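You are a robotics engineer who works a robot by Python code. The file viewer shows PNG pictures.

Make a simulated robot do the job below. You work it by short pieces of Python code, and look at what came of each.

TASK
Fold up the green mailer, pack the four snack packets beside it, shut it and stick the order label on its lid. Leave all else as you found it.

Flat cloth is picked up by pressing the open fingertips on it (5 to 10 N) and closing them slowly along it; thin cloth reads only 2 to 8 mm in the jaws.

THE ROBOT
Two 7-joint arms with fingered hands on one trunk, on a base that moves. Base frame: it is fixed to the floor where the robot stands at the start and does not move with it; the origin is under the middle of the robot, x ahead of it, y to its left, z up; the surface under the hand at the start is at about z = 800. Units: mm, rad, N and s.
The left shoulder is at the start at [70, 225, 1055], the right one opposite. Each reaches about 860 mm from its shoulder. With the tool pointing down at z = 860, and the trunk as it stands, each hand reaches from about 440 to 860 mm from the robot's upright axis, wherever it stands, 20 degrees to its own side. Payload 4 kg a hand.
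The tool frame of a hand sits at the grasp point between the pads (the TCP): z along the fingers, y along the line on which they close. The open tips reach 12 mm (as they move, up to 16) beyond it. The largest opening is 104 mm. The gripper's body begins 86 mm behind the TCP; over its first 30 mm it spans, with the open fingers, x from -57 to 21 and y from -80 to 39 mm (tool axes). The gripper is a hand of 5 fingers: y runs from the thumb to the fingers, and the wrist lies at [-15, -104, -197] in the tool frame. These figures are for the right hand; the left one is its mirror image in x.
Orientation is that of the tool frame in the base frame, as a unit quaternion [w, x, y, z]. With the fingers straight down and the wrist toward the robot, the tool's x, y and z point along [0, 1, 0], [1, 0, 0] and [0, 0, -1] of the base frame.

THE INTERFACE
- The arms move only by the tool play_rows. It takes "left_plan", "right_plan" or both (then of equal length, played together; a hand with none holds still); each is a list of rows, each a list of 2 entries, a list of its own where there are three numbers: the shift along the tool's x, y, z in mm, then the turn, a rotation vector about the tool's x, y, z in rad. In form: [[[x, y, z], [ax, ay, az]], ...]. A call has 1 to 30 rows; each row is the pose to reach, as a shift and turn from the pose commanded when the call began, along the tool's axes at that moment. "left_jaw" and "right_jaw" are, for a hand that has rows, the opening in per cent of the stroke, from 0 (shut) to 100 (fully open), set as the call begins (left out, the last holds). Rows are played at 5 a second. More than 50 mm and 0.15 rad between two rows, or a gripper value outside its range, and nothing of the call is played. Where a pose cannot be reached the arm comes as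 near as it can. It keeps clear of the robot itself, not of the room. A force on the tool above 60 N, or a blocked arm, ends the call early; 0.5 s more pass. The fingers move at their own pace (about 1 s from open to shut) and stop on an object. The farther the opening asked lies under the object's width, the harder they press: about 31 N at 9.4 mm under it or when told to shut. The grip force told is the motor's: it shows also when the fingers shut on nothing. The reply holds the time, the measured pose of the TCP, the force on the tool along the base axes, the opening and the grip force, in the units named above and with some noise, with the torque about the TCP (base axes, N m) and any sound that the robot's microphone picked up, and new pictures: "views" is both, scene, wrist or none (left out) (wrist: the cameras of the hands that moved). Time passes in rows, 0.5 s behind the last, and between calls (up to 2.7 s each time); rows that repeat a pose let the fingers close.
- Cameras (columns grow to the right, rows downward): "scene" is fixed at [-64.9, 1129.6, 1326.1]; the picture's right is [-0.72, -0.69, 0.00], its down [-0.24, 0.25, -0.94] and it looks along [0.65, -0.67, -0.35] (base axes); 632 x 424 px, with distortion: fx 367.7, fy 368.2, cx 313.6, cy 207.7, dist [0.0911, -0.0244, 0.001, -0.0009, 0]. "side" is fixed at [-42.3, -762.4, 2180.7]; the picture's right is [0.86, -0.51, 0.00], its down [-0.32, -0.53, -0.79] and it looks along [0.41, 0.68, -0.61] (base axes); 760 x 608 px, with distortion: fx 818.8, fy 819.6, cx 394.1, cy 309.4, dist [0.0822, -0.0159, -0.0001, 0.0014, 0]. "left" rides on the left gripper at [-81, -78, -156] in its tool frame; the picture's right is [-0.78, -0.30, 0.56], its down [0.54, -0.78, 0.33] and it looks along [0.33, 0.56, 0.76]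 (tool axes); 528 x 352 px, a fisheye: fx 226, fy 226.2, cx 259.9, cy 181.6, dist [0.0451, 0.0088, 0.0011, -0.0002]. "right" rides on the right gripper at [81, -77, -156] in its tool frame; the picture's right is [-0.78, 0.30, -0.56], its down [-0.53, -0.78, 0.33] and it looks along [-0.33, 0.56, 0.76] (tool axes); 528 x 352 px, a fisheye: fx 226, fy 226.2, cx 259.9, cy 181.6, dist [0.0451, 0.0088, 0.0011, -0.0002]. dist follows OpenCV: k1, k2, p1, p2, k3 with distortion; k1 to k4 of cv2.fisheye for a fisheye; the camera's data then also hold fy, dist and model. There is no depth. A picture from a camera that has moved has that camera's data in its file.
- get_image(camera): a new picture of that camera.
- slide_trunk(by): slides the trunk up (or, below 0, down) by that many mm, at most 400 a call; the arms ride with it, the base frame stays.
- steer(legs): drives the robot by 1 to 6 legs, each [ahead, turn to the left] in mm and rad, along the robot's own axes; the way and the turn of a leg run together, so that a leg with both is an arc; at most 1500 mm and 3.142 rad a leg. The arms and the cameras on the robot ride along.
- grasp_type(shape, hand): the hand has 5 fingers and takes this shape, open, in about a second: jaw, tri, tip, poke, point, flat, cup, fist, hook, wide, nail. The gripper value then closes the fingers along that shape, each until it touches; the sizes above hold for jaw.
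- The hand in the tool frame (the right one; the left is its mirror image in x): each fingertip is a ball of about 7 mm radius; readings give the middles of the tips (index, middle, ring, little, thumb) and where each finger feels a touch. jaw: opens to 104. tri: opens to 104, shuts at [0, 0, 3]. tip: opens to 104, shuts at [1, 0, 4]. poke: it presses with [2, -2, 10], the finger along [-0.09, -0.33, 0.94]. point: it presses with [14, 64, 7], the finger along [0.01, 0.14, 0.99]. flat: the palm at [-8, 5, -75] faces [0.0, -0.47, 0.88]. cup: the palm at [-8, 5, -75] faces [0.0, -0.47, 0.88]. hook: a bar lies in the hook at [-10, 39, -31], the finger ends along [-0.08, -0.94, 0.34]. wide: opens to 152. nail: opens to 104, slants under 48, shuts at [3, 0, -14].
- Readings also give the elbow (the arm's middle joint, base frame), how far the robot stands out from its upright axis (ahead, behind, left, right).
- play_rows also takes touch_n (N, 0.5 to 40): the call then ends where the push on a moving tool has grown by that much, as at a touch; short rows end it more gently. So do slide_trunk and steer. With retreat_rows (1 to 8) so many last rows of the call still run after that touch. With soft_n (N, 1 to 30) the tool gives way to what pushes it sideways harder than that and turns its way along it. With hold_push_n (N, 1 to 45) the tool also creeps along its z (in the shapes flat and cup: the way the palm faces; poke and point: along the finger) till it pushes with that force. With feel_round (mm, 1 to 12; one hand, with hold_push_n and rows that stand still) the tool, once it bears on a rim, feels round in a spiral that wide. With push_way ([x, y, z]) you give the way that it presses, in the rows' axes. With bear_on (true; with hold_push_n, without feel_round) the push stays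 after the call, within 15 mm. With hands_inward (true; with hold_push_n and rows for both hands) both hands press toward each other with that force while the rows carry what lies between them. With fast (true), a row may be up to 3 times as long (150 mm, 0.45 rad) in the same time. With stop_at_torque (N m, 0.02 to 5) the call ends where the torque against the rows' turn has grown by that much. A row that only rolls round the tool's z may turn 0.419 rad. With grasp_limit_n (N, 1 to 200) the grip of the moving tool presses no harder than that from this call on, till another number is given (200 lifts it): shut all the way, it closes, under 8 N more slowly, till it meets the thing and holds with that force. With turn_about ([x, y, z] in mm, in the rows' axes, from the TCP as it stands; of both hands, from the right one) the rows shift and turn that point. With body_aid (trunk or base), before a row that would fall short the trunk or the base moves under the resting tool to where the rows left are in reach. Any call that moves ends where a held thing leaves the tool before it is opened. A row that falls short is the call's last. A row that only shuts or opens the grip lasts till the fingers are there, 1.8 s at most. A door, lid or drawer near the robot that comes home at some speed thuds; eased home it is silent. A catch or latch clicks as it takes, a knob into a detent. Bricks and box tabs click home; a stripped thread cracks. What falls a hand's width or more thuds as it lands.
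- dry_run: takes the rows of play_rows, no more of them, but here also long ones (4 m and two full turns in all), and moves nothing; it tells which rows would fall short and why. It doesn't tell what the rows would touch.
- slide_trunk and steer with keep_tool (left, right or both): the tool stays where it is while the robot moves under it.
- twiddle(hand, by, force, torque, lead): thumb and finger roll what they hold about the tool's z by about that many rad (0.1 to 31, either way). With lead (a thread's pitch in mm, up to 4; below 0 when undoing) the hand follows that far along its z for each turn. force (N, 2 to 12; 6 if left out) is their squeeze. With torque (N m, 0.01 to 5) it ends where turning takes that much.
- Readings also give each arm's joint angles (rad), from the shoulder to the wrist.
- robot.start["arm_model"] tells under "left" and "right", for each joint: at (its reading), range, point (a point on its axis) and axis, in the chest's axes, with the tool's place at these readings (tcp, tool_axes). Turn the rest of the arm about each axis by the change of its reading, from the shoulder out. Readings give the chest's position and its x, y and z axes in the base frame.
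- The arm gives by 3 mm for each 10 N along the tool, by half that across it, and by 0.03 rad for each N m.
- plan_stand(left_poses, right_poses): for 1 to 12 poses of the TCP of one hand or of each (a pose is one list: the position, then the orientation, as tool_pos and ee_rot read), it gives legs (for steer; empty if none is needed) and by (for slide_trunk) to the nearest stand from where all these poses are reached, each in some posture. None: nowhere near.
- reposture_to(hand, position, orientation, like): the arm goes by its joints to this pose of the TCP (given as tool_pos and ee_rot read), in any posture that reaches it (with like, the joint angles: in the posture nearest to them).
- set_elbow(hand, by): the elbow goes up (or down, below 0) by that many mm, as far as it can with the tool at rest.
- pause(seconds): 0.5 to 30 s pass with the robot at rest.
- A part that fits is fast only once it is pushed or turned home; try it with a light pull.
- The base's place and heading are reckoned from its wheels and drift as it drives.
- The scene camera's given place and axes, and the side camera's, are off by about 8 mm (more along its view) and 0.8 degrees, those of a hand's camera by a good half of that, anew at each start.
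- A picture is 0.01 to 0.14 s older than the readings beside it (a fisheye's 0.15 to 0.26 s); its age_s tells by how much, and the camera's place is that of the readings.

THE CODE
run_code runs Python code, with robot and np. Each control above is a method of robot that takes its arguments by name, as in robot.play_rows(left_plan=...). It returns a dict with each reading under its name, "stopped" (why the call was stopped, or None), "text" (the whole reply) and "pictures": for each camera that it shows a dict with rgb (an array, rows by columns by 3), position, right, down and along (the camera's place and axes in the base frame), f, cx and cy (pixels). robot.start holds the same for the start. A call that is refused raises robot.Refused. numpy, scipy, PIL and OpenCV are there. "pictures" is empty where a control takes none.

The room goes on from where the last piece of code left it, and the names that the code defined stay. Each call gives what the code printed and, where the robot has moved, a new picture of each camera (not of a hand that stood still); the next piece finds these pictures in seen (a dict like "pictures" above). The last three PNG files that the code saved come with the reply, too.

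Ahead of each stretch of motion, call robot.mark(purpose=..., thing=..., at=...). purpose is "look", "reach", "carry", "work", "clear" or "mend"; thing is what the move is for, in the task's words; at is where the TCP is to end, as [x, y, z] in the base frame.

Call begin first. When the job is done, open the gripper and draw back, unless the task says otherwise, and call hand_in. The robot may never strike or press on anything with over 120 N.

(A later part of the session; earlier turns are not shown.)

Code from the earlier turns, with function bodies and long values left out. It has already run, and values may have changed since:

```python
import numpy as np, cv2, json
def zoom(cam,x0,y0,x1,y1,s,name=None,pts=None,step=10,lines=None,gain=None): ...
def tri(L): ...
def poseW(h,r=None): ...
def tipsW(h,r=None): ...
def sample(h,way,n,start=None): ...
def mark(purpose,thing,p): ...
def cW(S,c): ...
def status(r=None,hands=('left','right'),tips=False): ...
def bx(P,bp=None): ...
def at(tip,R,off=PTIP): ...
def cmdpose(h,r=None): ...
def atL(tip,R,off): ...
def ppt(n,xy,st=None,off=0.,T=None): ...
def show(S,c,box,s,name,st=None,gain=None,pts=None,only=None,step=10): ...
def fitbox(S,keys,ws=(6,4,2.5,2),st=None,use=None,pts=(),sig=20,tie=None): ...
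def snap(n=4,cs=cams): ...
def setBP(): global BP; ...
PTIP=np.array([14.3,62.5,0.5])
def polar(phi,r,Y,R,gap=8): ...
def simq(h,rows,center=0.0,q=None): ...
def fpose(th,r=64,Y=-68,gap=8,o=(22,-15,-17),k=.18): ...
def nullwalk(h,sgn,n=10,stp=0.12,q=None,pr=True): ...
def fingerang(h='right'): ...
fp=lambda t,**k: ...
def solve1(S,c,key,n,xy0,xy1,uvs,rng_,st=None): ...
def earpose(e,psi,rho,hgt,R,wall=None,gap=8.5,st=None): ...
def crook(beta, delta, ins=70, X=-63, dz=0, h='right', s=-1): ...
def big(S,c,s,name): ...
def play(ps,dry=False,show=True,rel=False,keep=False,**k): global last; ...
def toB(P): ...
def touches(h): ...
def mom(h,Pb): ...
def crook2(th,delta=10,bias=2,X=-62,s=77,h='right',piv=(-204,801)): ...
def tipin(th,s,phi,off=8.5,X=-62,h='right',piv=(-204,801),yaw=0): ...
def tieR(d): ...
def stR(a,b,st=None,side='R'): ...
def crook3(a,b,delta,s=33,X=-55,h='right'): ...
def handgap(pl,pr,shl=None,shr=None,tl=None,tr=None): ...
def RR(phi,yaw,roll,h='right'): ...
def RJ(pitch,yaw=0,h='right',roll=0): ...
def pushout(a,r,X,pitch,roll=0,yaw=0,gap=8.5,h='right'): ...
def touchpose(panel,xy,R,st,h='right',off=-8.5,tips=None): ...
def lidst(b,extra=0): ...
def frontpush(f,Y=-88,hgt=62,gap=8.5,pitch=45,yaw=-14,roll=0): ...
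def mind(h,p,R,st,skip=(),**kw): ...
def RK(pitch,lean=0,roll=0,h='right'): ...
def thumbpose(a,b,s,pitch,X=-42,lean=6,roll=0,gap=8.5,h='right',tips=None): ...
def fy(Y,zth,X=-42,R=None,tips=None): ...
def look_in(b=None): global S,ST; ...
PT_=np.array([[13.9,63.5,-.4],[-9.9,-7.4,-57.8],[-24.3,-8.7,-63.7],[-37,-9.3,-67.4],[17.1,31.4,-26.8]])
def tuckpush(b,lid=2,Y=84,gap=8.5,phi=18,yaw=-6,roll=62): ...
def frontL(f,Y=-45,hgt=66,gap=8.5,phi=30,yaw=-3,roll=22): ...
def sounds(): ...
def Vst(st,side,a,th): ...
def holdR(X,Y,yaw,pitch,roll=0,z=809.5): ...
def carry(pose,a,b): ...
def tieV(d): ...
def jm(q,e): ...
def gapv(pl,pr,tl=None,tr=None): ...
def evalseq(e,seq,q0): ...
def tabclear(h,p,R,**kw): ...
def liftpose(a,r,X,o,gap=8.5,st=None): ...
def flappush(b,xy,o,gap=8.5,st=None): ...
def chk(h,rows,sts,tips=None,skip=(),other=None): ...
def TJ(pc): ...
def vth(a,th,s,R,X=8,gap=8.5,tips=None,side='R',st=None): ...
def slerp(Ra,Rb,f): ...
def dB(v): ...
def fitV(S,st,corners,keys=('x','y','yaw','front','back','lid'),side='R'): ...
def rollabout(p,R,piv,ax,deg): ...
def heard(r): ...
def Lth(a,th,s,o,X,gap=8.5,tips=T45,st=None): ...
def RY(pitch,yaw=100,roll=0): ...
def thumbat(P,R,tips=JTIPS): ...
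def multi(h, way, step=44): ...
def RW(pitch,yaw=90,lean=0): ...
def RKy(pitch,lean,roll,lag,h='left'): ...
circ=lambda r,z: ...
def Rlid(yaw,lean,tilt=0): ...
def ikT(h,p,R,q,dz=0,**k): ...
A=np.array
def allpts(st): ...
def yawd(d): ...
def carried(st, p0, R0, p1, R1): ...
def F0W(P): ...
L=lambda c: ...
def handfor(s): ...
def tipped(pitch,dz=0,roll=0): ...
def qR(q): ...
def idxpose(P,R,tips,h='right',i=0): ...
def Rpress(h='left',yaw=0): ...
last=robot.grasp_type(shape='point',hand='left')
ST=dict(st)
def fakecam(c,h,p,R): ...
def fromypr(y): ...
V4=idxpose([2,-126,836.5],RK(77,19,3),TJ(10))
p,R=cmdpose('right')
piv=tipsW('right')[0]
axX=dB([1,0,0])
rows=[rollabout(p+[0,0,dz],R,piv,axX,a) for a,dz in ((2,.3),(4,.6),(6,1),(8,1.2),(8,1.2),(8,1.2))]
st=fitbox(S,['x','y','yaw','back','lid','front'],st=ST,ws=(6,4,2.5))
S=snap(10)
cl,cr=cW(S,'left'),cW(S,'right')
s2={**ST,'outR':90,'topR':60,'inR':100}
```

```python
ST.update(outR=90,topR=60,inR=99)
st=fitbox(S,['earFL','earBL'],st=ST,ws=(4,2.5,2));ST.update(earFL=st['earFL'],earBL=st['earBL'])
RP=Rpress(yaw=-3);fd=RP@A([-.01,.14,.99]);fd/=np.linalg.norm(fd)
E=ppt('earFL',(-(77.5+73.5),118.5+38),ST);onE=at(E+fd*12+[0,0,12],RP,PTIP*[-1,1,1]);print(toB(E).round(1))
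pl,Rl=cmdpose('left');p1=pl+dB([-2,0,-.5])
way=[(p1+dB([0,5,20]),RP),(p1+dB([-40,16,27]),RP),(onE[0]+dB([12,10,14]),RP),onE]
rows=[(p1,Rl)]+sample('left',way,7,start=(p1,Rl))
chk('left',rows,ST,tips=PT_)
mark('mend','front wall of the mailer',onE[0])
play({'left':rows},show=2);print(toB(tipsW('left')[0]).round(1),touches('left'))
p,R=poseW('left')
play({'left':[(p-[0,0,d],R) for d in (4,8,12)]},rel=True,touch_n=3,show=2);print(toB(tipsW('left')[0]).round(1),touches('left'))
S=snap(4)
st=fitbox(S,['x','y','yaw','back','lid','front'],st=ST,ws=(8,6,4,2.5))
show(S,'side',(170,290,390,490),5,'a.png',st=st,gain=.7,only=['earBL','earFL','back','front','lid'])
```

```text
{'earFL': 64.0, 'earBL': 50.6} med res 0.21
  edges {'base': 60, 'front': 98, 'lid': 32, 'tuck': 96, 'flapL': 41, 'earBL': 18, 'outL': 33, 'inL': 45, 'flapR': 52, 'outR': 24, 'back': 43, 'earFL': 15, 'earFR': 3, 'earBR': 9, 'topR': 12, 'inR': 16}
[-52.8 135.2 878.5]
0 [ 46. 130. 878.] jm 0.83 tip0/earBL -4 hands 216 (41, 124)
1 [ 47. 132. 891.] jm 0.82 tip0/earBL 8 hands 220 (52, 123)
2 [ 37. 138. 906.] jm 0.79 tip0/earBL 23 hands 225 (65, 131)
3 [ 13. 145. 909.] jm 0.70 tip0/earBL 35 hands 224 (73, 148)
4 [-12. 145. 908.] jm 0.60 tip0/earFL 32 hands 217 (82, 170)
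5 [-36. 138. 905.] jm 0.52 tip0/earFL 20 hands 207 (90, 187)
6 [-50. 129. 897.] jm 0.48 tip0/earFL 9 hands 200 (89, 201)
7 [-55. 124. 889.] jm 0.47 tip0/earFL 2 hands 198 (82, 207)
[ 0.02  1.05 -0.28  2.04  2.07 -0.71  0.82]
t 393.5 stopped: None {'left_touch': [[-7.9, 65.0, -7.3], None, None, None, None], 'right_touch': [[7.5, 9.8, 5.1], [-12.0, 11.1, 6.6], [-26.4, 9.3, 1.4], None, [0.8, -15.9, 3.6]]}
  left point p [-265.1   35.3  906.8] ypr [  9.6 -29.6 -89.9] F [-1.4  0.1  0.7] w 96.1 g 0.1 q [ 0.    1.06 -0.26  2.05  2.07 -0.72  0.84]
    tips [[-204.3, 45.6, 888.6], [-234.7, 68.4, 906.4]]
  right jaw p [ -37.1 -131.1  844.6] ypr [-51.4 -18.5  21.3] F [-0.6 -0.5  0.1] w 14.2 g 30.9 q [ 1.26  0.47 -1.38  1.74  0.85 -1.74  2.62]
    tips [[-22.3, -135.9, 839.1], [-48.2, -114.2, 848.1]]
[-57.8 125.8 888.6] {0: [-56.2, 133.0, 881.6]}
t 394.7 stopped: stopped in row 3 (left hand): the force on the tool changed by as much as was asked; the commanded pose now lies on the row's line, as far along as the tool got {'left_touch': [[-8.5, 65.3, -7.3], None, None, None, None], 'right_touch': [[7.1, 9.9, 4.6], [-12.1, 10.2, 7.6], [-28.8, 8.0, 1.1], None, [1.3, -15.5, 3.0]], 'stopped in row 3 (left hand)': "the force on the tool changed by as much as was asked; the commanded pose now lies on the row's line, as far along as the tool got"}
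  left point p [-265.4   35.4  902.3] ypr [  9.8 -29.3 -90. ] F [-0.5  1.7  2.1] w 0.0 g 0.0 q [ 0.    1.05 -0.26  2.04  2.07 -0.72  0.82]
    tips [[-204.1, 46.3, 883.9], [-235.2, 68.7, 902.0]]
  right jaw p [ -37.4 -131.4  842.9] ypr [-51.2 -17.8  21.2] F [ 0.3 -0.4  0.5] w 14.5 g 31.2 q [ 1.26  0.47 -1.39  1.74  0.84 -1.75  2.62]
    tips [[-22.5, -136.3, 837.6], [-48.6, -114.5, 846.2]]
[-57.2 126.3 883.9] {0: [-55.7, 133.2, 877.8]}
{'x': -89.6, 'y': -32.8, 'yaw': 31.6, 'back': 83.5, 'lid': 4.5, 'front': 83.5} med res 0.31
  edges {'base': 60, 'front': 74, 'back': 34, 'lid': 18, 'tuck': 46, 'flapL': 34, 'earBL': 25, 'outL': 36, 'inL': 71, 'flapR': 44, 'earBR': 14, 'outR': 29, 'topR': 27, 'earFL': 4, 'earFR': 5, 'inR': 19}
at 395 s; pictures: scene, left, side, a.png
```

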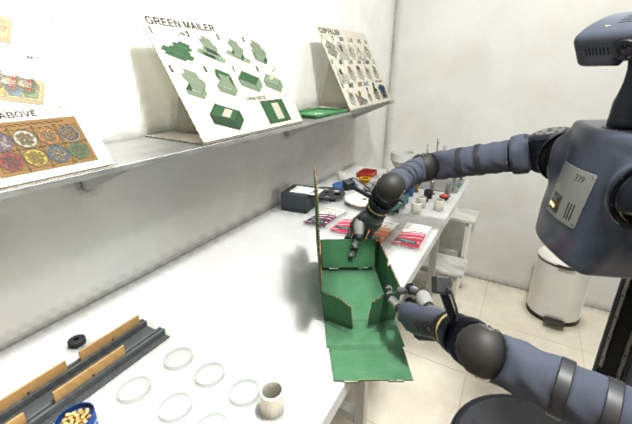

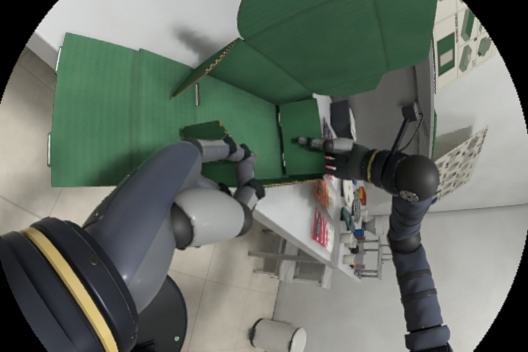

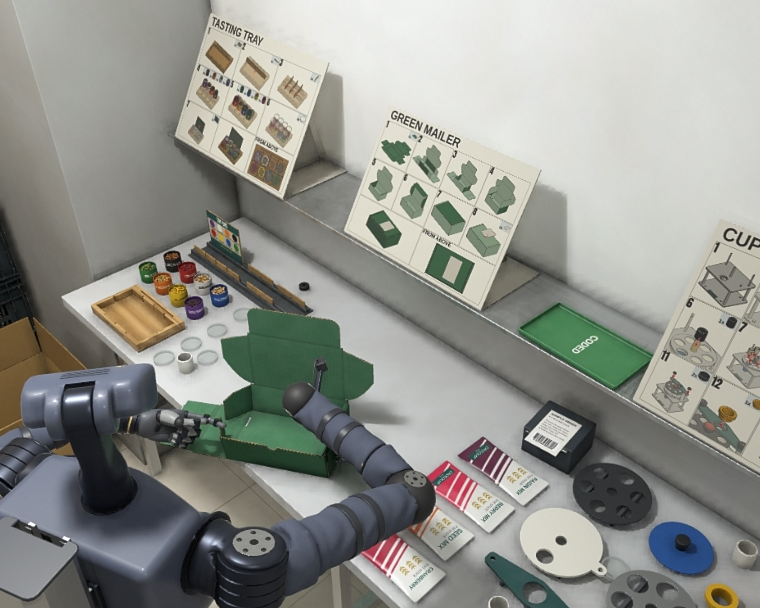

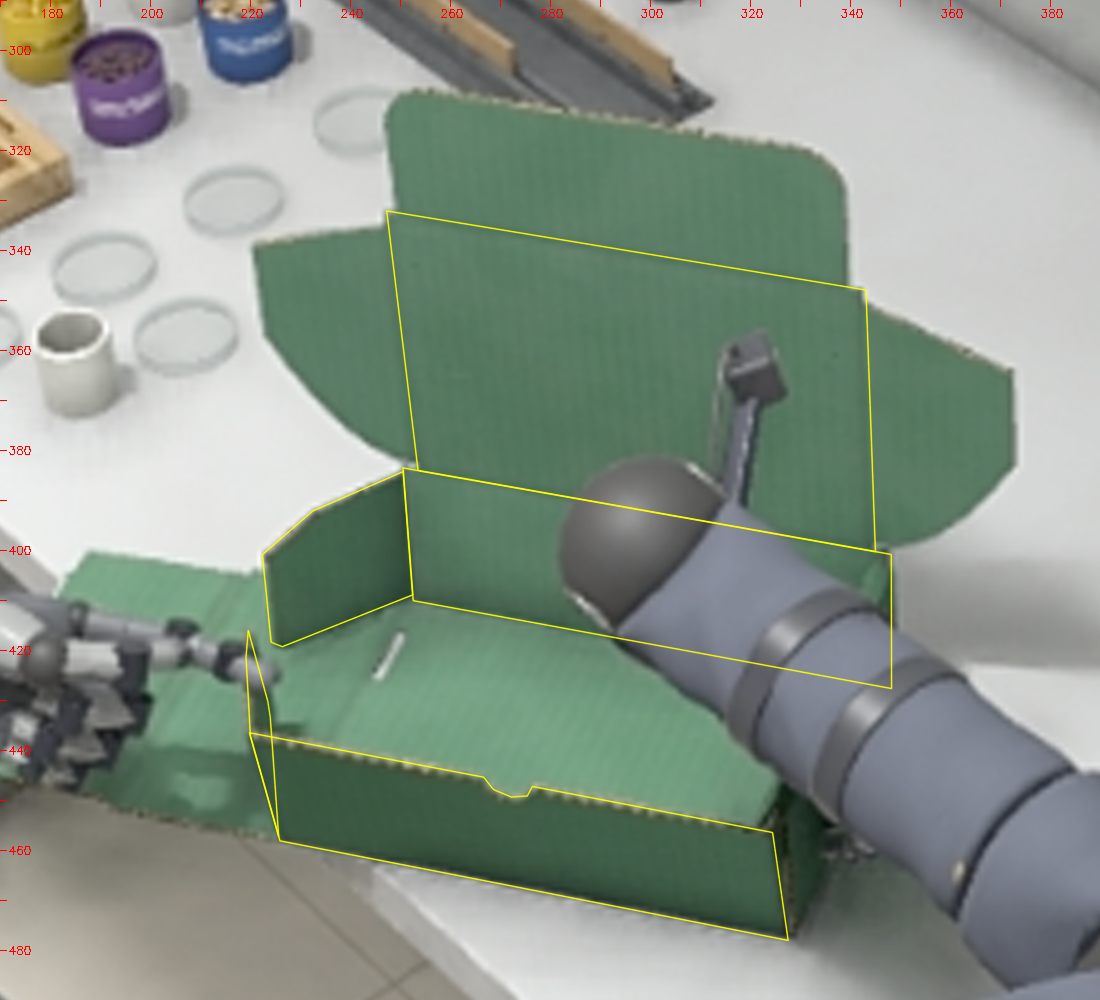

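```python
ST.update({k:st[k] for k in ('x','y','yaw','back','lid','front')});setBP()
p,R=poseW('left')
play({'left':[(p,R)]*2},rel=True,hold_push_n=5,push_way=[float(v) for v in R.T@[0,0,-1]],bear_on=True,show=False)
U1=idxpose([2,-127,830],RK(74,19,3),TJ(38))
play({'right':[idxpose([3,-127,836],RK(71,19,3),TJ(34)),U1,U1]},rel=True,right_jaw=38,show=2);print(toB(tipsW('right')).round(1)[[0,1,2,4]].tolist(),touches('right'))
p,R=poseW('left')
play({'left':[(p+dB([d,0,-d*.35]),R) for d in (2,4.5,7,9,10)]},rel=True,hold_push_n=6,push_way=[float(v) for v in R.T@[0,0,-1]],bear_on=True,show=2);print(toB(tipsW('left')[0]).round(1),touches('left'))
S=snap(4)
st=fitbox(S,['x','y','yaw','back','lid','front'],st={**ST,'front':87},ws=(8,6,4,2.5))
```

```text
t 397.4 stopped: None {'left_still pressing with': 5, 'left_touch': [[-9.5, 63.9, -7.1], None, None, None, None], 'right_touch': [None, None, None, None, [-1.7, -22.5, 4.5]]}
  left point p [-265.3   35.7  902.5] ypr [  9.8 -29.  -90. ] F [-0.1  2.   3.9] w 0.0 g 0.1 q [-0.    1.04 -0.26  2.04  2.07 -0.72  0.82]
    tips [[-204.5, 46.3, 884.5], [-235.1, 68.9, 902.4]]
  right jaw p [ -43.3 -124.6  841.2] ypr [-50.3 -14.7  20.5] F [-0.8  0.6  0.5] w 40.9 g 0.1 q [ 1.27  0.42 -1.42  1.73  0.82 -1.79  2.61]
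    tips [[-21.5, -139.0, 833.4], [-61.5, -102.2, 846.0]]
[[2.4, -126.2, 833.4], [-14.1, -127.5, 826.9], [-30.8, -128.9, 824.8], [-12.4, -73.9, 846.0]] {4: [-11.9, -79.7, 842.2]}
t 399.1 stopped: None {'left_still pressing with': 6, 'left_touch': [[-8.2, 62.6, -6.8], None, None, None, None], 'right_touch': [None, None, None, None, [-0.9, -19.9, 4.5]]}
  left point p [-256.8   40.6  898.8] ypr [  9.8 -29.1 -89.9] F [0.4 0.8 4.2] w 0.0 g 0.1 q [ 0.04  1.02 -0.28  2.    2.06 -0.74  0.81]
    tips [[-196.3, 51.6, 880.0], [-226.4, 73.8, 898.7]]
  right jaw p [ -43.3 -125.3  842.2] ypr [-50.3 -14.7  20.5] F [-0.1  0.5  0.4] w 39.7 g 0.0 q [ 1.27  0.43 -1.42  1.73  0.82 -1.79  2.61]
    tips [[-21.4, -139.7, 834.4], [-59.9, -104.4, 847.0]]
[-46.6 127.9 880. ] {0: [-46.8, 134.6, 875.6]}
{'x': -92.5, 'y': -30.8, 'yaw': 31.8, 'back': 82.7, 'lid': 5.0, 'front': 91.1} med res 0.32
  edges {'base': 71, 'front': 75, 'back': 29, 'lid': 14, 'tuck': 47, 'flapL': 35, 'earBL': 24, 'outL': 31, 'inL': 62, 'flapR': 44, 'earBR': 18, 'outR': 43, 'earFL': 3, 'earFR': 8, 'topR': 26, 'inR': 19}
at 399 s; pictures: scene, right, left, side
```

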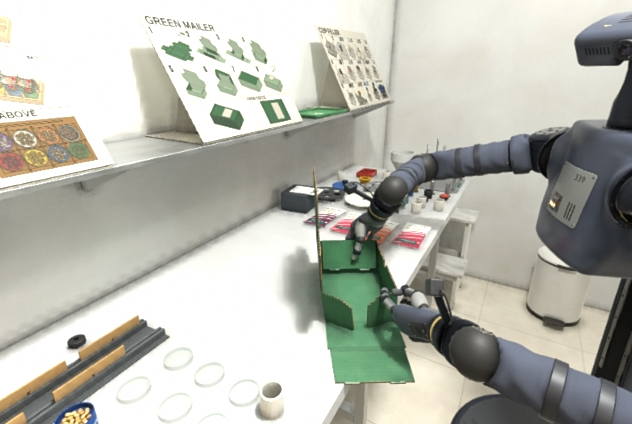

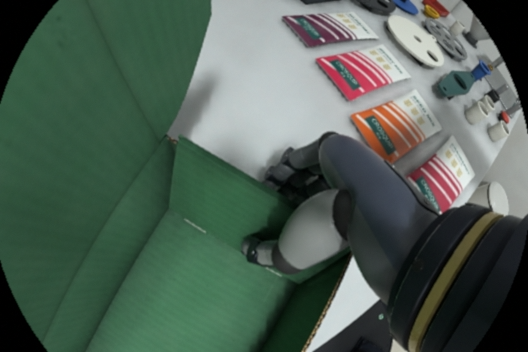

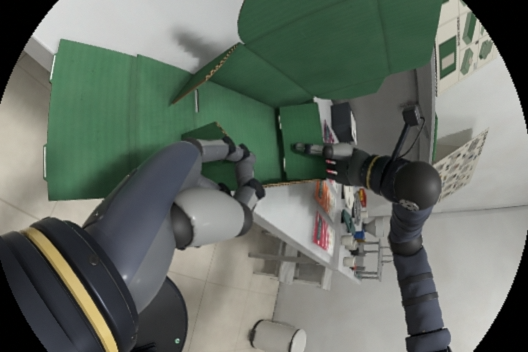

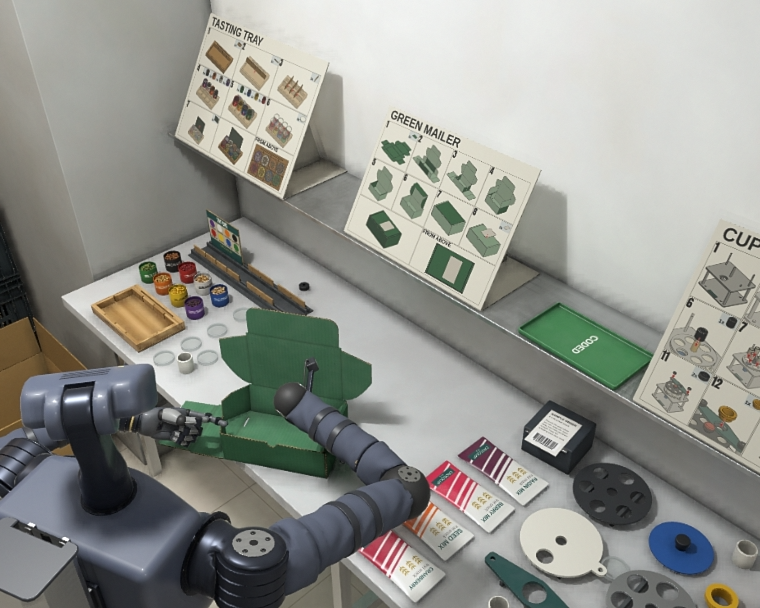

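```python
ST.update({k:st[k] for k in ('x','y','yaw','back','lid','front')});setBP()
V2=idxpose([2,-128,825],RK(81,18,3),TJ(32))
play({'right':[idxpose([2,-128,829],RK(78,18,3),TJ(34)),V2,V2]},rel=True,right_jaw=31,show=2);print(toB(tipsW('right')).round(1)[[0,1,2,3,4]].tolist(),touches('right'))
V4=idxpose([2,-128,825],RK(81,18,3),TJ(16))
play({'right':[V4]*5},right_jaw=0,show=2);print(toB(tipsW('right')).round(1)[[0,1,2,4]].tolist(),touches('right'),heard(last),last['right_fingertips'])
S=snap(4)
st=fitbox(S,['x','y','yaw','back','lid','front'],st=ST,ws=(6,4,2.5))
zoom(S['left'],250,80,350,210,8,'a.png',gain=.6);zoom(S['right'],140,100,340,300,5,'b.png',gain=.7)
```

```text
t 400.2 stopped: None {'left_still pressing with': 6, 'left_touch': [[-9.9, 63.5, -6.7], None, None, None, None], 'right_touch': [None, None, None, None, [-1.6, -23.5, 6.3]]}
  left point p [-257.4   40.5  897.3] ypr [  9.7 -28.9 -90. ] F [1.3 0.3 5.7] w 0.0 g 0.0 q [ 0.04  1.02 -0.28  2.    2.06 -0.74  0.8 ]
    tips [[-197.1, 50.7, 880.7], [-227.1, 73.7, 897.2]]
  right jaw p [ -42.9 -125.   829.4] ypr [-52.4  -7.8  18.6] F [-0.2  0.7  0.2] w 34.1 g 0.1 q [ 1.28  0.35 -1.48  1.67  0.77 -1.87  2.63]
    tips [[-23.4, -138.7, 824.5], [-60.7, -100.0, 829.6]]
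[[1.9, -128.2, 824.5], [-14.6, -128.7, 819.1], [-32.4, -130.6, 817.7], [-49.2, -136.5, 823.4], [-9.4, -75.6, 829.6]] {4: [-9.5, -82.2, 826.2]}
t 401.8 stopped: None {'left_mean force': [0.13, 0.53, 6.36], 'left_still pressing with': 6, 'left_touch': [[-8.5, 63.1, -6.2], None, None, None, None], 'right_mean force': [0.54, -0.49, 0.02], 'right_touch': [[9.0, 2.0, 2.8], [-10.2, 2.7, 2.6], [-26.9, 1.2, -0.4], None, [-0.3, -7.8, 0.7]]}
  left point p [-257.    40.3  897.5] ypr [  9.8 -28.7 -90.1] F [-0.2  0.3  6.3] w 0.0 g 0.0 q [ 0.03  1.02 -0.28  2.    2.06 -0.74  0.8 ]
    tips [[-195.7, 50.9, 878.9], [-226.8, 73.6, 897.5]]
  right jaw p [ -39.3 -132.2  827.3] ypr [-52.9  -7.1  18.8] F [ 1.8 -1.8 -0.3] w 12.4 g 31.0 q [ 1.28  0.36 -1.48  1.67  0.77 -1.88  2.63]
    tips [[-27.3, -132.2, 826.3], [-46.2, -121.9, 827.7]]
[[2.0, -120.5, 826.3], [-15.8, -120.9, 821.2], [-34.5, -120.4, 818.8], [-8.6, -101.9, 827.7]] {0: [1.4, -115.4, 827.3], 1: [-16.8, -117.0, 821.3], 2: [-33.6, -116.8, 818.9], 4: [-9.0, -106.4, 827.5]} [] [[9.0, 7.3, 3.2], [-9.5, 6.6, 2.4], [-27.9, 4.7, -1.1], [-42.6, 8.2, -11.4], [0.3, -12.3, 1.3]]
{'x': -94.0, 'y': -28.2, 'yaw': 32.4, 'back': 84.3, 'lid': 4.3, 'front': 91.1} med res 0.30
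  edges {'base': 62, 'front': 70, 'back': 31, 'lid': 16, 'tuck': 53, 'flapL': 27, 'earBL': 25, 'outL': 30, 'inL': 56, 'flapR': 47, 'earBR': 13, 'outR': 42, 'topR': 31, 'earFL': 3, 'earFR': 7, 'inR': 21}
at 402 s; pictures: scene, right, side, a.png, b.png
```

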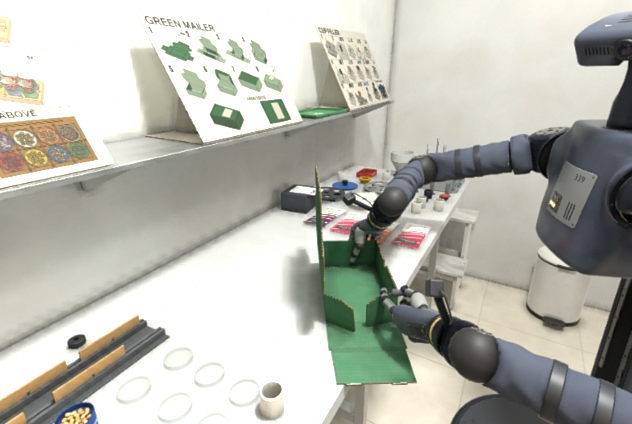

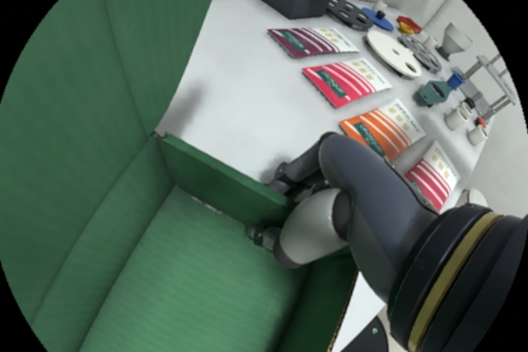

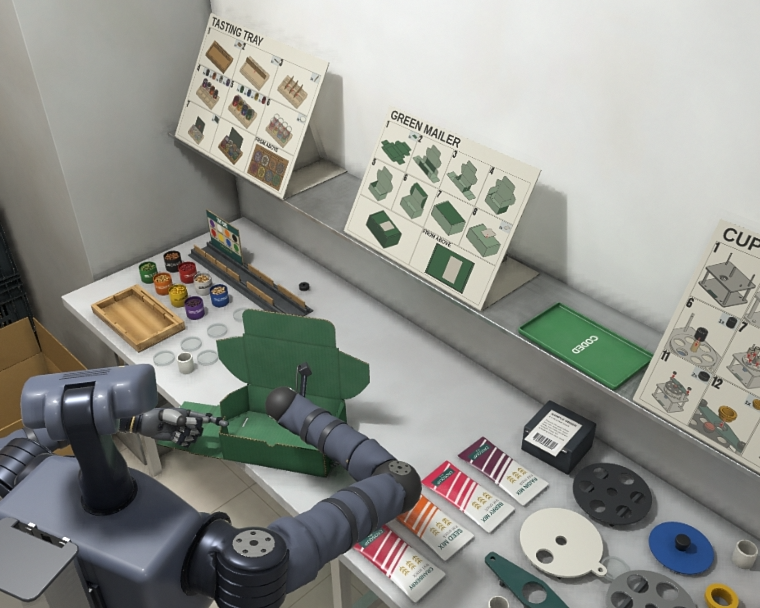

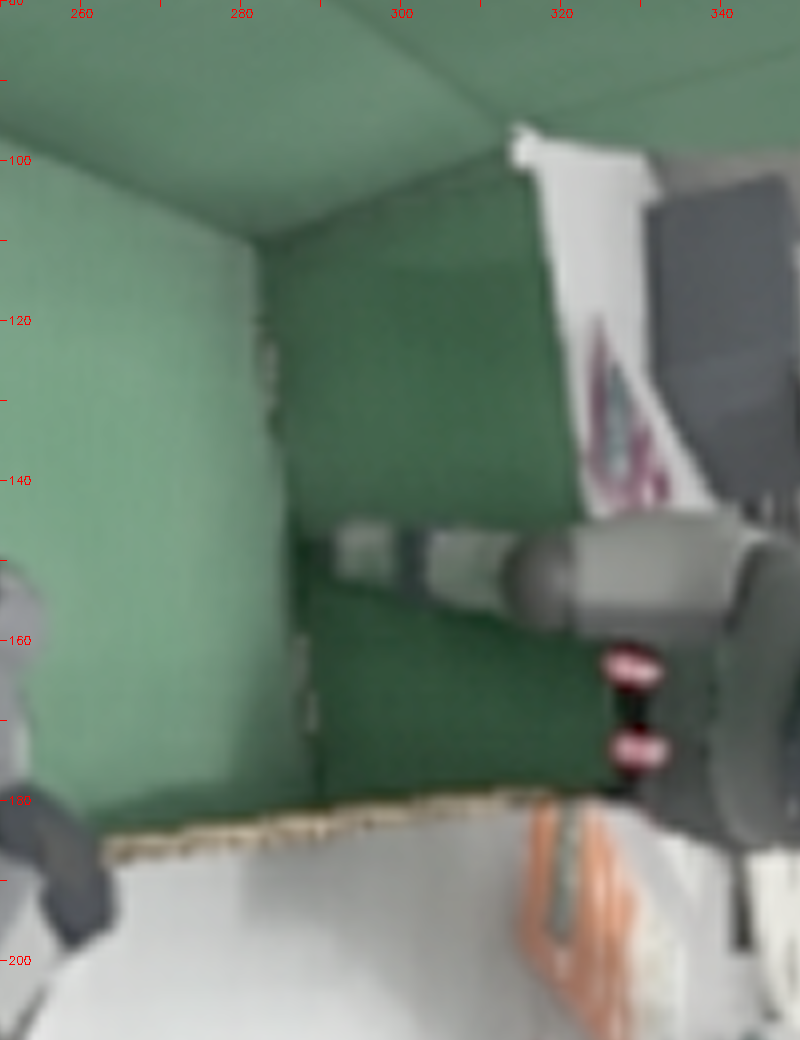

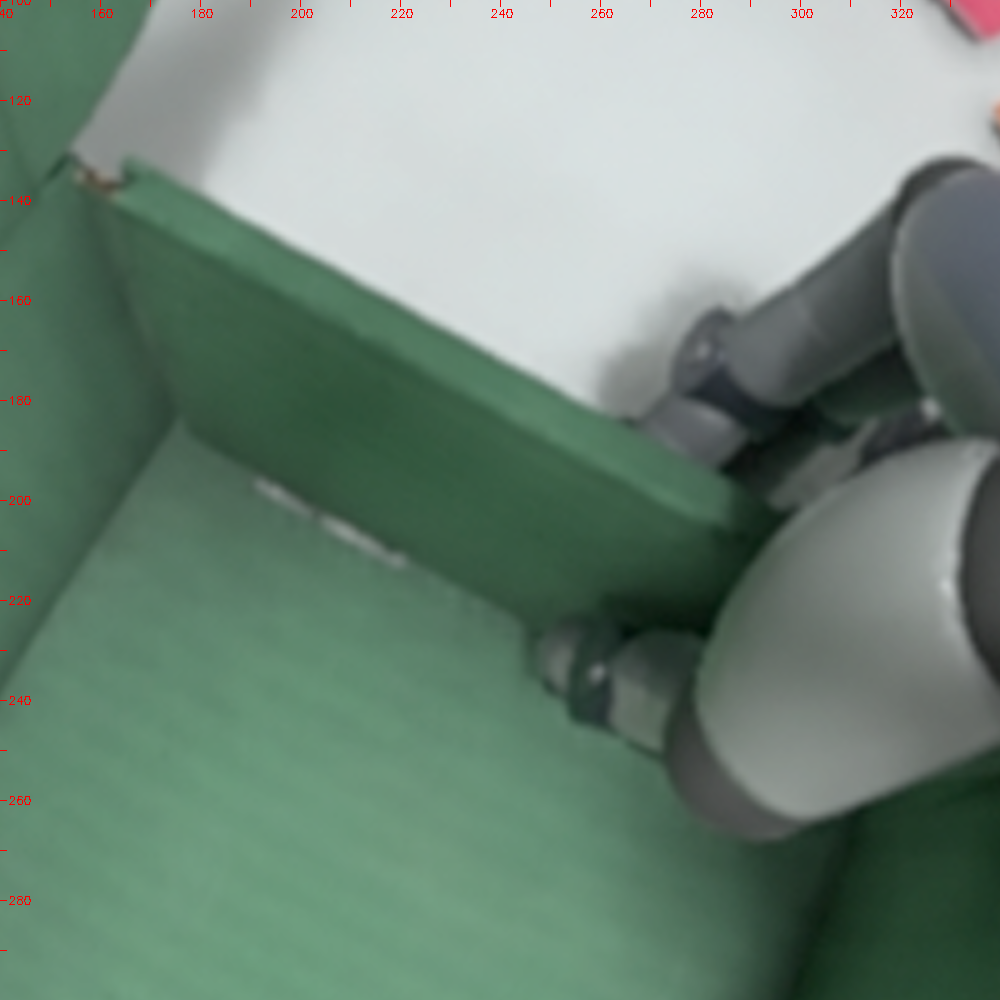

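```python
ST.update({k:st[k] for k in ('x','y','yaw','back','lid','front')});ST.update(topR=70,inR=110);setBP()
st=fitbox(S,['earBL'],st=ST,ws=(4,2.5,2));ST.update(earBL=st['earBL']+2)
RP=Rpress(yaw=-3);fd=RP@A([-.01,.14,.99]);fd/=np.linalg.norm(fd)
E=ppt('earBL',(77.5+73.5,118.5+38),ST);onE=at(E+fd*11+[0,0,11],RP,PTIP*[-1,1,1]);print(toB(E).round(1))
pl,Rl=cmdpose('left')
way=[(pl+dB([0,4,20]),RP),(pl+dB([35,22,29]),RP),(onE[0]+dB([-14,14,16]),RP),onE]
rows=sample('left',way,6,start=(pl,Rl))
chk('left',rows,ST,tips=PT_)
mark('mend','back wall of the mailer',onE[0])
play({'left':rows},show=False)
p,R=poseW('left')
play({'left':[(p-[0,0,d],R) for d in (4,8,12)]},rel=True,touch_n=3,show=2);print(toB(tipsW('left')[0]).round(1),touches('left'))
p,R=poseW('right')
play({'right':[(p,R)]*2},rel=True,right_jaw=0,grasp_limit_n=3,show=2);print(toB(tipsW('right')).round(1)[[0,1,2,4]].tolist(),heard(last))
p,R=poseW('left')
play({'left':[(p+dB([-d,0,-d*.33]),R) for d in (0,2,4,6,8,9)]},rel=True,hold_push_n=9,push_way=[float(v) for v in R.T@[0,0,-1]],bear_on=True,show=2);print(toB(tipsW('left')[0]).round(1),touches('left'),heard(last))
S=snap(4)
st=fitbox(S,['x','y','yaw','back','lid','front'],st={**ST,'back':88},ws=(8,6,4,2.5))
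zoom(S['right'],140,100,340,300,5,'b.png',gain=.7)
```

```text
{'earBL': 51.7} med res 0.30
  edges {'base': 64, 'front': 69, 'back': 41, 'lid': 28, 'tuck': 57, 'flapL': 28, 'earBL': 26, 'outL': 22, 'inL': 50, 'flapR': 59, 'earBR': 18, 'outR': 40, 'topR': 29, 'earFL': 3, 'earFR': 7, 'inR': 19}
[ 54.3 141.  877.5]
0 [-44. 124. 891.] jm 0.48 tip0/earFL 8 hands 162 (83, 202)
1 [-27. 137. 904.] jm 0.53 tip0/earFL 24 hands 169 (89, 185)
2 [ -1. 146. 906.] jm 0.62 f0/earBL 37 hands 185 (81, 163)
3 [ 27. 148. 905.] jm 0.73 tip0/earBL 25 hands 199 (69, 137)
4 [ 48. 137. 895.] jm 0.80 tip0/earBL 9 hands 204 (54, 124)
5 [ 53. 131. 887.] jm 0.82 tip0/earBL 1 hands 203 (46, 124)
[ 0.36  0.88 -0.39  1.67  2.05 -0.93  0.8 ]
t 405.0 stopped: stopped in row 3 (left hand): the force on the tool changed by as much as was asked; the commanded pose now lies on the row's line, as far along as the tool got {'left_touch': [[-8.0, 62.4, -17.1], None, None, None, None], 'right_touch': [[6.4, 0.3, 4.2], [-9.5, -0.4, 3.4], [-26.4, -1.9, -1.4], None, [-0.7, -10.4, 0.7]], 'stopped in row 3 (left hand)': "the force on the tool changed by as much as was asked; the commanded pose now lies on the row's line, as far along as the tool got"}
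  left point p [-179.6   98.7  902.5] ypr [ 10.7 -29.5 -89.9] F [-1.  -0.6  3. ] w 0.0 g 0.1 q [ 0.36  0.88 -0.39  1.66  2.03 -0.94  0.81]
    tips [[-119.4, 109.9, 883.3], [-149.9, 132.4, 902.1]]
  right jaw p [ -40.6 -132.2  827.4] ypr [-52.7  -7.2  18.7] F [ 0.4  1.1 -0.9] w 3.9 g 30.8 q [ 1.28  0.36 -1.48  1.67  0.77 -1.88  2.63]
    tips [[-33.2, -131.5, 826.4], [-48.7, -120.4, 827.0]]
[ 52.5 130.3 883.3] {0: [56.1, 147.4, 878.8]}
t 406.7 stopped: None {'left_mean force': [-0.99, -0.2, 3.44], 'left_touch': [[-8.4, 63.3, -15.9], None, None, None, None], 'right_mean force': [0.56, -0.91, 0.0], 'right_touch': [[6.5, -0.3, 5.5], [-10.3, -1.3, 3.9], None, None, [0.9, -10.3, 1.0]]}
  left point p [-179.7   98.6  902.7] ypr [ 10.7 -29.5 -89.9] F [-1.6  0.3  4.1] w 0.0 g 0.0 q [ 0.36  0.88 -0.39  1.66  2.03 -0.94  0.81]
    tips [[-119.4, 109.8, 883.5], [-149.9, 132.3, 902.3]]
  right jaw p [ -40.2 -131.9  827.7] ypr [-52.9  -7.4  18.8] F [ 0.3 -1.7 -0.4] w 7.5 g 2.6 q [ 1.28  0.36 -1.48  1.67  0.77 -1.88  2.63]
    tips [[-31.1, -132.0, 824.9], [-49.4, -117.7, 829.0]]
[[-2.4, -121.4, 824.9], [-18.5, -122.5, 820.7], [-36.7, -122.3, 818.1], [-10.2, -99.5, 829.0]] []
t 408.5 stopped: None {'left_still pressing with': 9, 'left_touch': [[-9.7, 63.0, -15.9], None, None, None, None], 'right_touch': [[5.8, -0.1, 4.9], None, None, None, [-0.2, -10.4, 0.8]]}
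  left point p [-188.5   95.3  896.9] ypr [ 10.7 -28.8 -89.8] F [-2.2 -0.2  6.4] w 0.0 g 0.0 q [ 0.32  0.88 -0.37  1.69  2.04 -0.92  0.79]
    tips [[-129.3, 105.8, 879.7], [-158.7, 129.0, 896.9]]
  right jaw p [ -40.7 -131.8  828.1] ypr [-52.9  -7.4  18.8] F [ 1.5 -1.4  0.3] w 8.1 g 2.5 q [ 1.28  0.36 -1.48  1.67  0.77 -1.88  2.63]
    tips [[-32.6, -132.0, 825.9], [-51.2, -116.8, 828.8]]
[ 41.9 132.1 879.7] {0: [47.8, 147.5, 875.0]} []
{'x': -97.0, 'y': -24.9, 'yaw': 32.3, 'back': 90.5, 'lid': 5.3, 'front': 86.6} med res 0.25
  edges {'base': 60, 'front': 90, 'back': 49, 'lid': 23, 'tuck': 92, 'flapL': 39, 'earBL': 14, 'outL': 33, 'inL': 46, 'flapR': 54, 'earBR': 15, 'outR': 35, 'topR': 21, 'earFL': 14, 'earFR': 1, 'inR': 11}
at 408 s; pictures: scene, right, left, side, b.png
```

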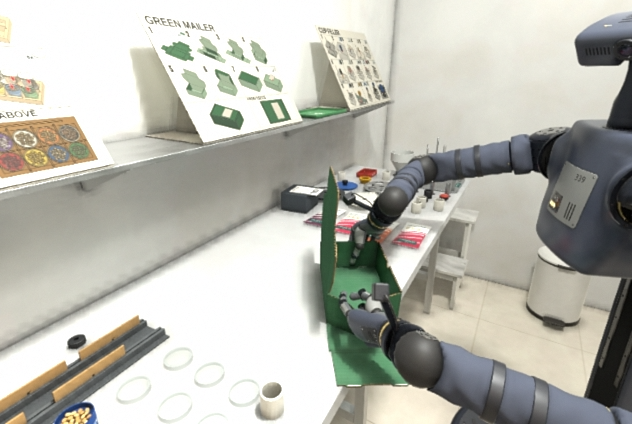

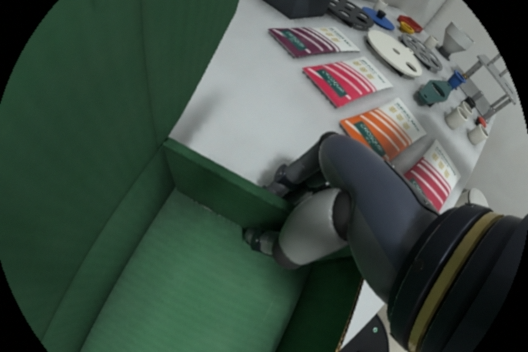

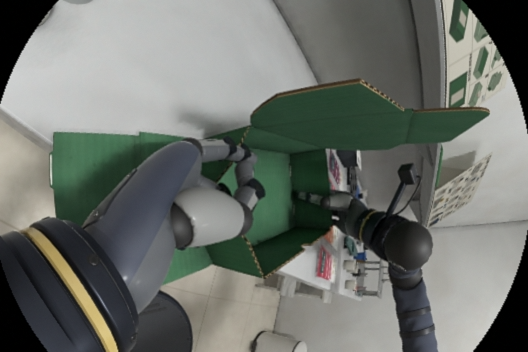

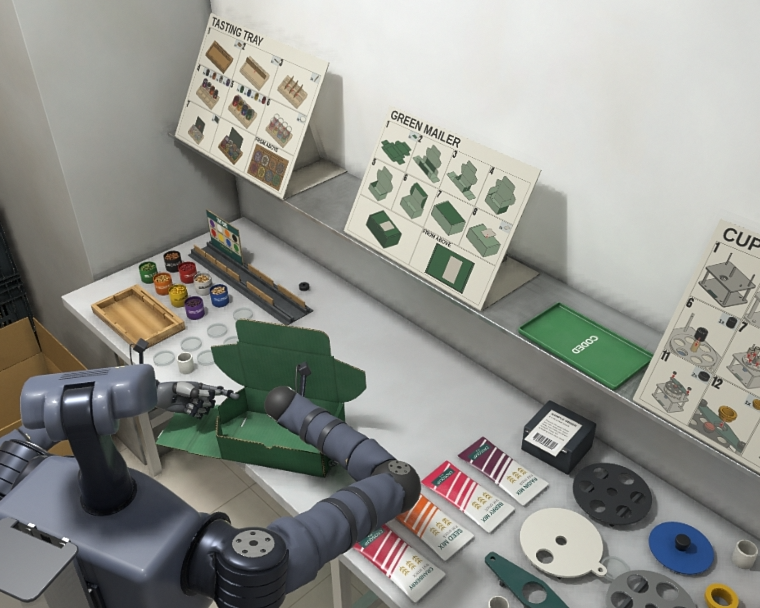

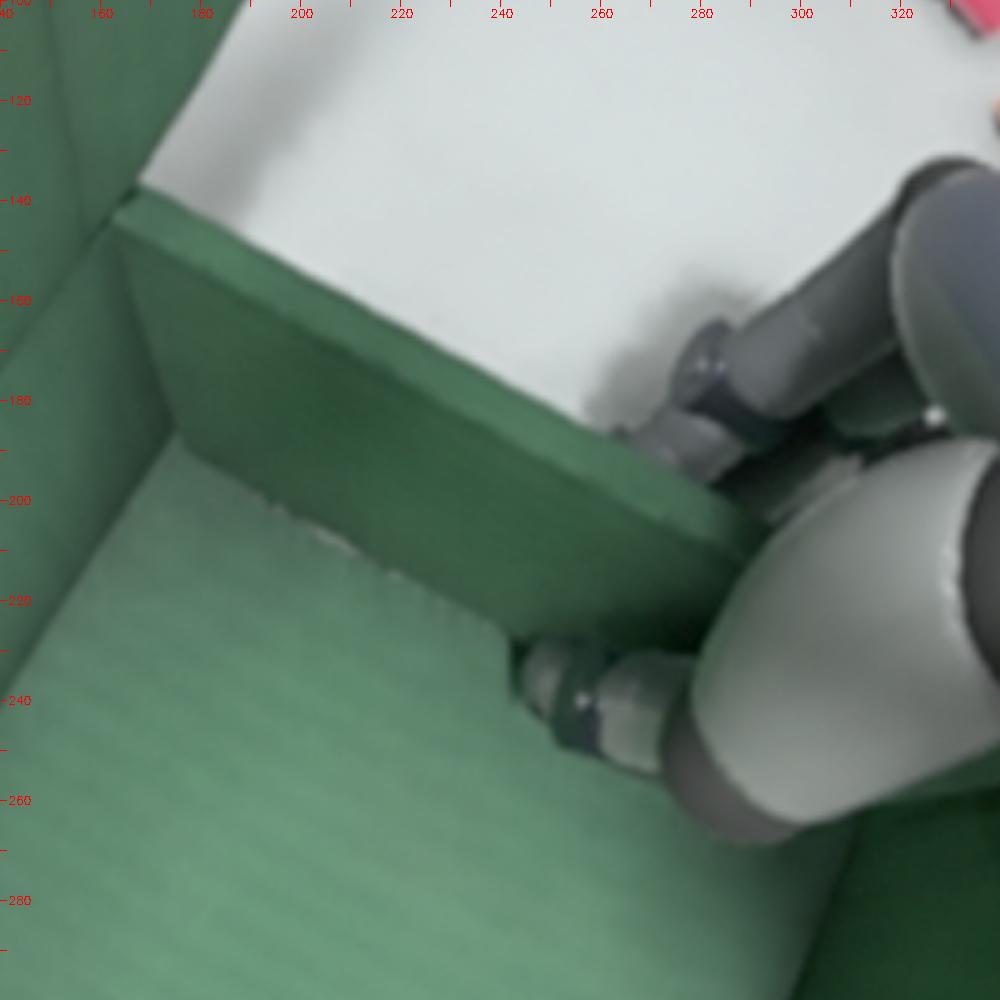

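```python
status(tips=True)
ST.update({k:st[k] for k in ('x','y','yaw','back','lid','front')});ST.update(topR=75,inR=105,outR=90);setBP()
print({k:round(float(v),1) for k,v in ST.items()})
print(toB(tipsW('right')).round(1)[[0,1,2,4]].tolist(),touches('right'))
RP=Rpress(yaw=-1)
pl,Rl=cmdpose('left')
prs=atL(bx([48,-121,895]),RP,PTIP)
way=[(pl+dB([0,2,28]),RP),(pl+dB([-6,-22,72]),RP),(prs[0]+dB([-4,130,62]),RP),(prs[0]+dB([-1,30,30]),RP),prs]
rows=sample('left',way,11,start=(pl,Rl))
chk('left',rows,ST,tips=PT_)
```

```text
t 408.5 stopped: None {'left_still pressing with': 9, 'left_touch': [[-9.7, 63.0, -15.9], None, None, None, None], 'right_touch': [[5.8, -0.1, 4.9], None, None, None, [-0.2, -10.4, 0.8]]}
  left point p [-188.5   95.3  896.9] ypr [ 10.7 -28.8 -89.8] F [-2.2 -0.2  6.4] w 0.0 g 0.0 q [ 0.32  0.88 -0.37  1.69  2.04 -0.92  0.79]
    tips [[-129.3, 105.8, 879.7], [-158.7, 129.0, 896.9]]
  right jaw p [ -40.7 -131.8  828.1] ypr [-52.9  -7.4  18.8] F [ 1.5 -1.4  0.3] w 8.1 g 2.5 q [ 1.28  0.36 -1.48  1.67  0.77 -1.88  2.63]
    tips [[-32.6, -132.0, 825.9], [-51.2, -116.8, 828.8]]
{'front': 86.6, 'back': 90.5, 'lid': 5.3, 'tuck': 0.0, 'flapL': 1.3, 'earFL': 64.0, 'earBL': 53.7, 'outL': 0.5, 'topL': 0.0, 'inL': 0.0, 'flapR': 2.1, 'earFR': 90.0, 'earBR': 90.0, 'outR': 90.0, 'topR': 75.0, 'inR': 105.0, 'x': -97.0, 'y': -24.9, 'z': 801.3, 'yaw': 32.3, 'pitch': 0.0, 'roll': 0.0}
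[[-2.8, -125.0, 825.9], [-19.0, -126.9, 821.2], [-36.2, -126.4, 818.5], [-10.4, -102.2, 828.8]] {0: [-2.6, -119.4, 825.4], 4: [-10.4, -110.1, 828.6]}
0 [ 46. 131. 894.] jm 0.78 tip0/earBL 11 hands 202 (54, 129)
1 [ 45. 128. 923.] jm 0.72 f0/flapL 13 hands 185 (82, 133)
2 [ 40. 107. 949.] jm 0.66 f0/flapL 15 hands 155 (108, 148)
3 [ 40.  73. 954.] jm 0.63 f0/flapL 15 hands 123 (113, 154)
4 [ 43.  39. 956.] jm 0.64 f0/lid 12 hands 93 (115, 157)
5 [ 45.   4. 956.] jm 0.65 f0/lid 10 hands 67 (115, 164)
6 [ 46. -30. 950.] jm 0.68 f0/lid 10 hands 53 (109, 177)
7 [ 47. -62. 938.] jm 0.73 f0/lid 10 hands 43 (97, 192)
8 [ 48. -93. 923.] jm 0.79 f0/lid 11 hands 39 (82, 210)
9 [  49. -112.  905.] jm 0.84 f0/lid 12 hands 35 (64, 221)
10 [  49. -120.  894.] jm 0.85 tip0/topR 3 hands 26 (53, 227)
[ 0.7   0.45 -0.84  1.64  1.37 -0.62  1.41]
at 408 s; pictures: none, as the robot has not moved
```

```python
p,R=poseW('right')
play({'right':[(p,R)]*1},rel=True,right_jaw=0,grasp_limit_n=12,show=False)
pl,Rl=cmdpose('left')
prs=atL(bx([42,-121,895]),RP,PTIP)
way=[(pl+dB([-2,2,28]),RP),(pl+dB([-11,-22,72]),RP),(prs[0]+dB([-5,130,62]),RP),(prs[0]+dB([-2,30,30]),RP),prs]
rows=sample('left',way,11,start=(pl,Rl))
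print([round(mind('left',p,R,ST,tips=PT_)[0]) for p,R in rows],[round(gapv(r,poseW('right'),tl=PT_)) for r in rows])
mark('work','top of the right wall',prs[0]-[0,0,10])
play({'left':rows},show=2);print(toB(tipsW('left')[0]).round(1),touches('left'))
p,R=poseW('left')
play({'left':[(p-[0,0,d],R) for d in (4,8,9,9,9,9,9,9)]},rel=True,hold_push_n=21,push_way=[float(v) for v in R.T@[0,0,-1]],bear_on=True,show=2);print(toB(tipsW('left')[0]).round(1),touches('left'),touches('right'),heard(last))
S=snap(4)
st=fitbox(S,['x','y','yaw','back','lid','front'],st=ST,ws=(8,6,4,2.5))
zoom(S['right'],140,100,340,300,5,'b.png',gain=.7)
```

```text
[10, 16, 20, 22, 19, 17, 17, 17, 18, 14, 3] [201, 184, 154, 121, 91, 65, 51, 42, 34, 32, 24]
t 411.9 stopped: None {'left_touch': [[-7.7, 63.5, -11.5], None, None, None, None], 'right_touch': [[5.8, -0.7, 5.1], [-11.0, -2.5, 3.6], [-27.1, -2.2, -0.3], None, [0.2, -10.6, 2.2]]}
  left point p [ -56.8 -121.8  908.9] ypr [ 12.4 -29.9 -90.5] F [0.2 0.6 2. ] w 0.0 g 0.1 q [ 0.69  0.44 -0.84  1.66  1.34 -0.63  1.45]
    tips [[2.2, -108.6, 888.9], [-28.2, -87.1, 908.0]]
  right jaw p [ -38.6 -130.   827.9] ypr [-52.9  -7.3  18.7] F [0.4 0.3 0.5] w 2.8 g 12.2 q [ 1.28  0.36 -1.48  1.67  0.77 -1.88  2.63]
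    tips [[-29.4, -126.9, 826.1], [-47.4, -115.7, 826.7]]
[  39.2 -123.8  888.9] {0: [41.4, -112.6, 883.8]}
t 413.9 stopped: None {'left_mean force': [-2.82, -0.2, 18.54], 'left_still pressing with': 21, 'left_touch': [[-11.7, 60.0, -10.8], None, None, None, None], 'right_mean force': [3.57, 0.76, 0.29], 'right_touch': [[7.5, -0.9, 5.3], [-11.5, -2.0, 4.7], [-26.1, -3.0, 0.6], None, [0.3, -10.6, 1.9]], 'heard': 'click, click'}
  left point p [ -56.9 -122.   896.8] ypr [ 12.6 -26.7 -90.5] F [-3.2  0.4 22.9] w 0.0 g 0.0 q [ 0.66  0.43 -0.84  1.64  1.36 -0.57  1.35]
    tips [[2.9, -110.3, 884.4], [-28.5, -87.2, 897.9]]
  right jaw p [ -40.9 -131.7  826. ] ypr [-53.   -7.   18.8] F [ 4.6  0.4 -0.6] w 2.4 g 11.9 q [ 1.28  0.36 -1.48  1.66  0.76 -1.87  2.63]
    tips [[-32.3, -130.0, 824.4], [-49.7, -117.4, 824.7]]
[  38.8 -125.6  884.4] {0: [41.0, -113.1, 880.2]} {0: [-1.0, -118.3, 823.5], 1: [-19.2, -118.0, 818.1], 2: [-34.4, -118.2, 817.4], 4: [-9.6, -109.5, 825.6]} ['heard: click, click']
{'x': -95.2, 'y': -29.0, 'yaw': 32.9, 'back': 89.9, 'lid': 5.6, 'front': 83.0} med res 0.34
  edges {'base': 59, 'front': 51, 'back': 41, 'lid': 17, 'tuck': 63, 'flapL': 21, 'outL': 27, 'inL': 31, 'flapR': 47, 'earBR': 12, 'outR': 12, 'topR': 1, 'earFL': 4, 'earBL': 3, 'earFR': 2, 'inR': 2}
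at 414 s; pictures: scene, right, left, side, b.png
```

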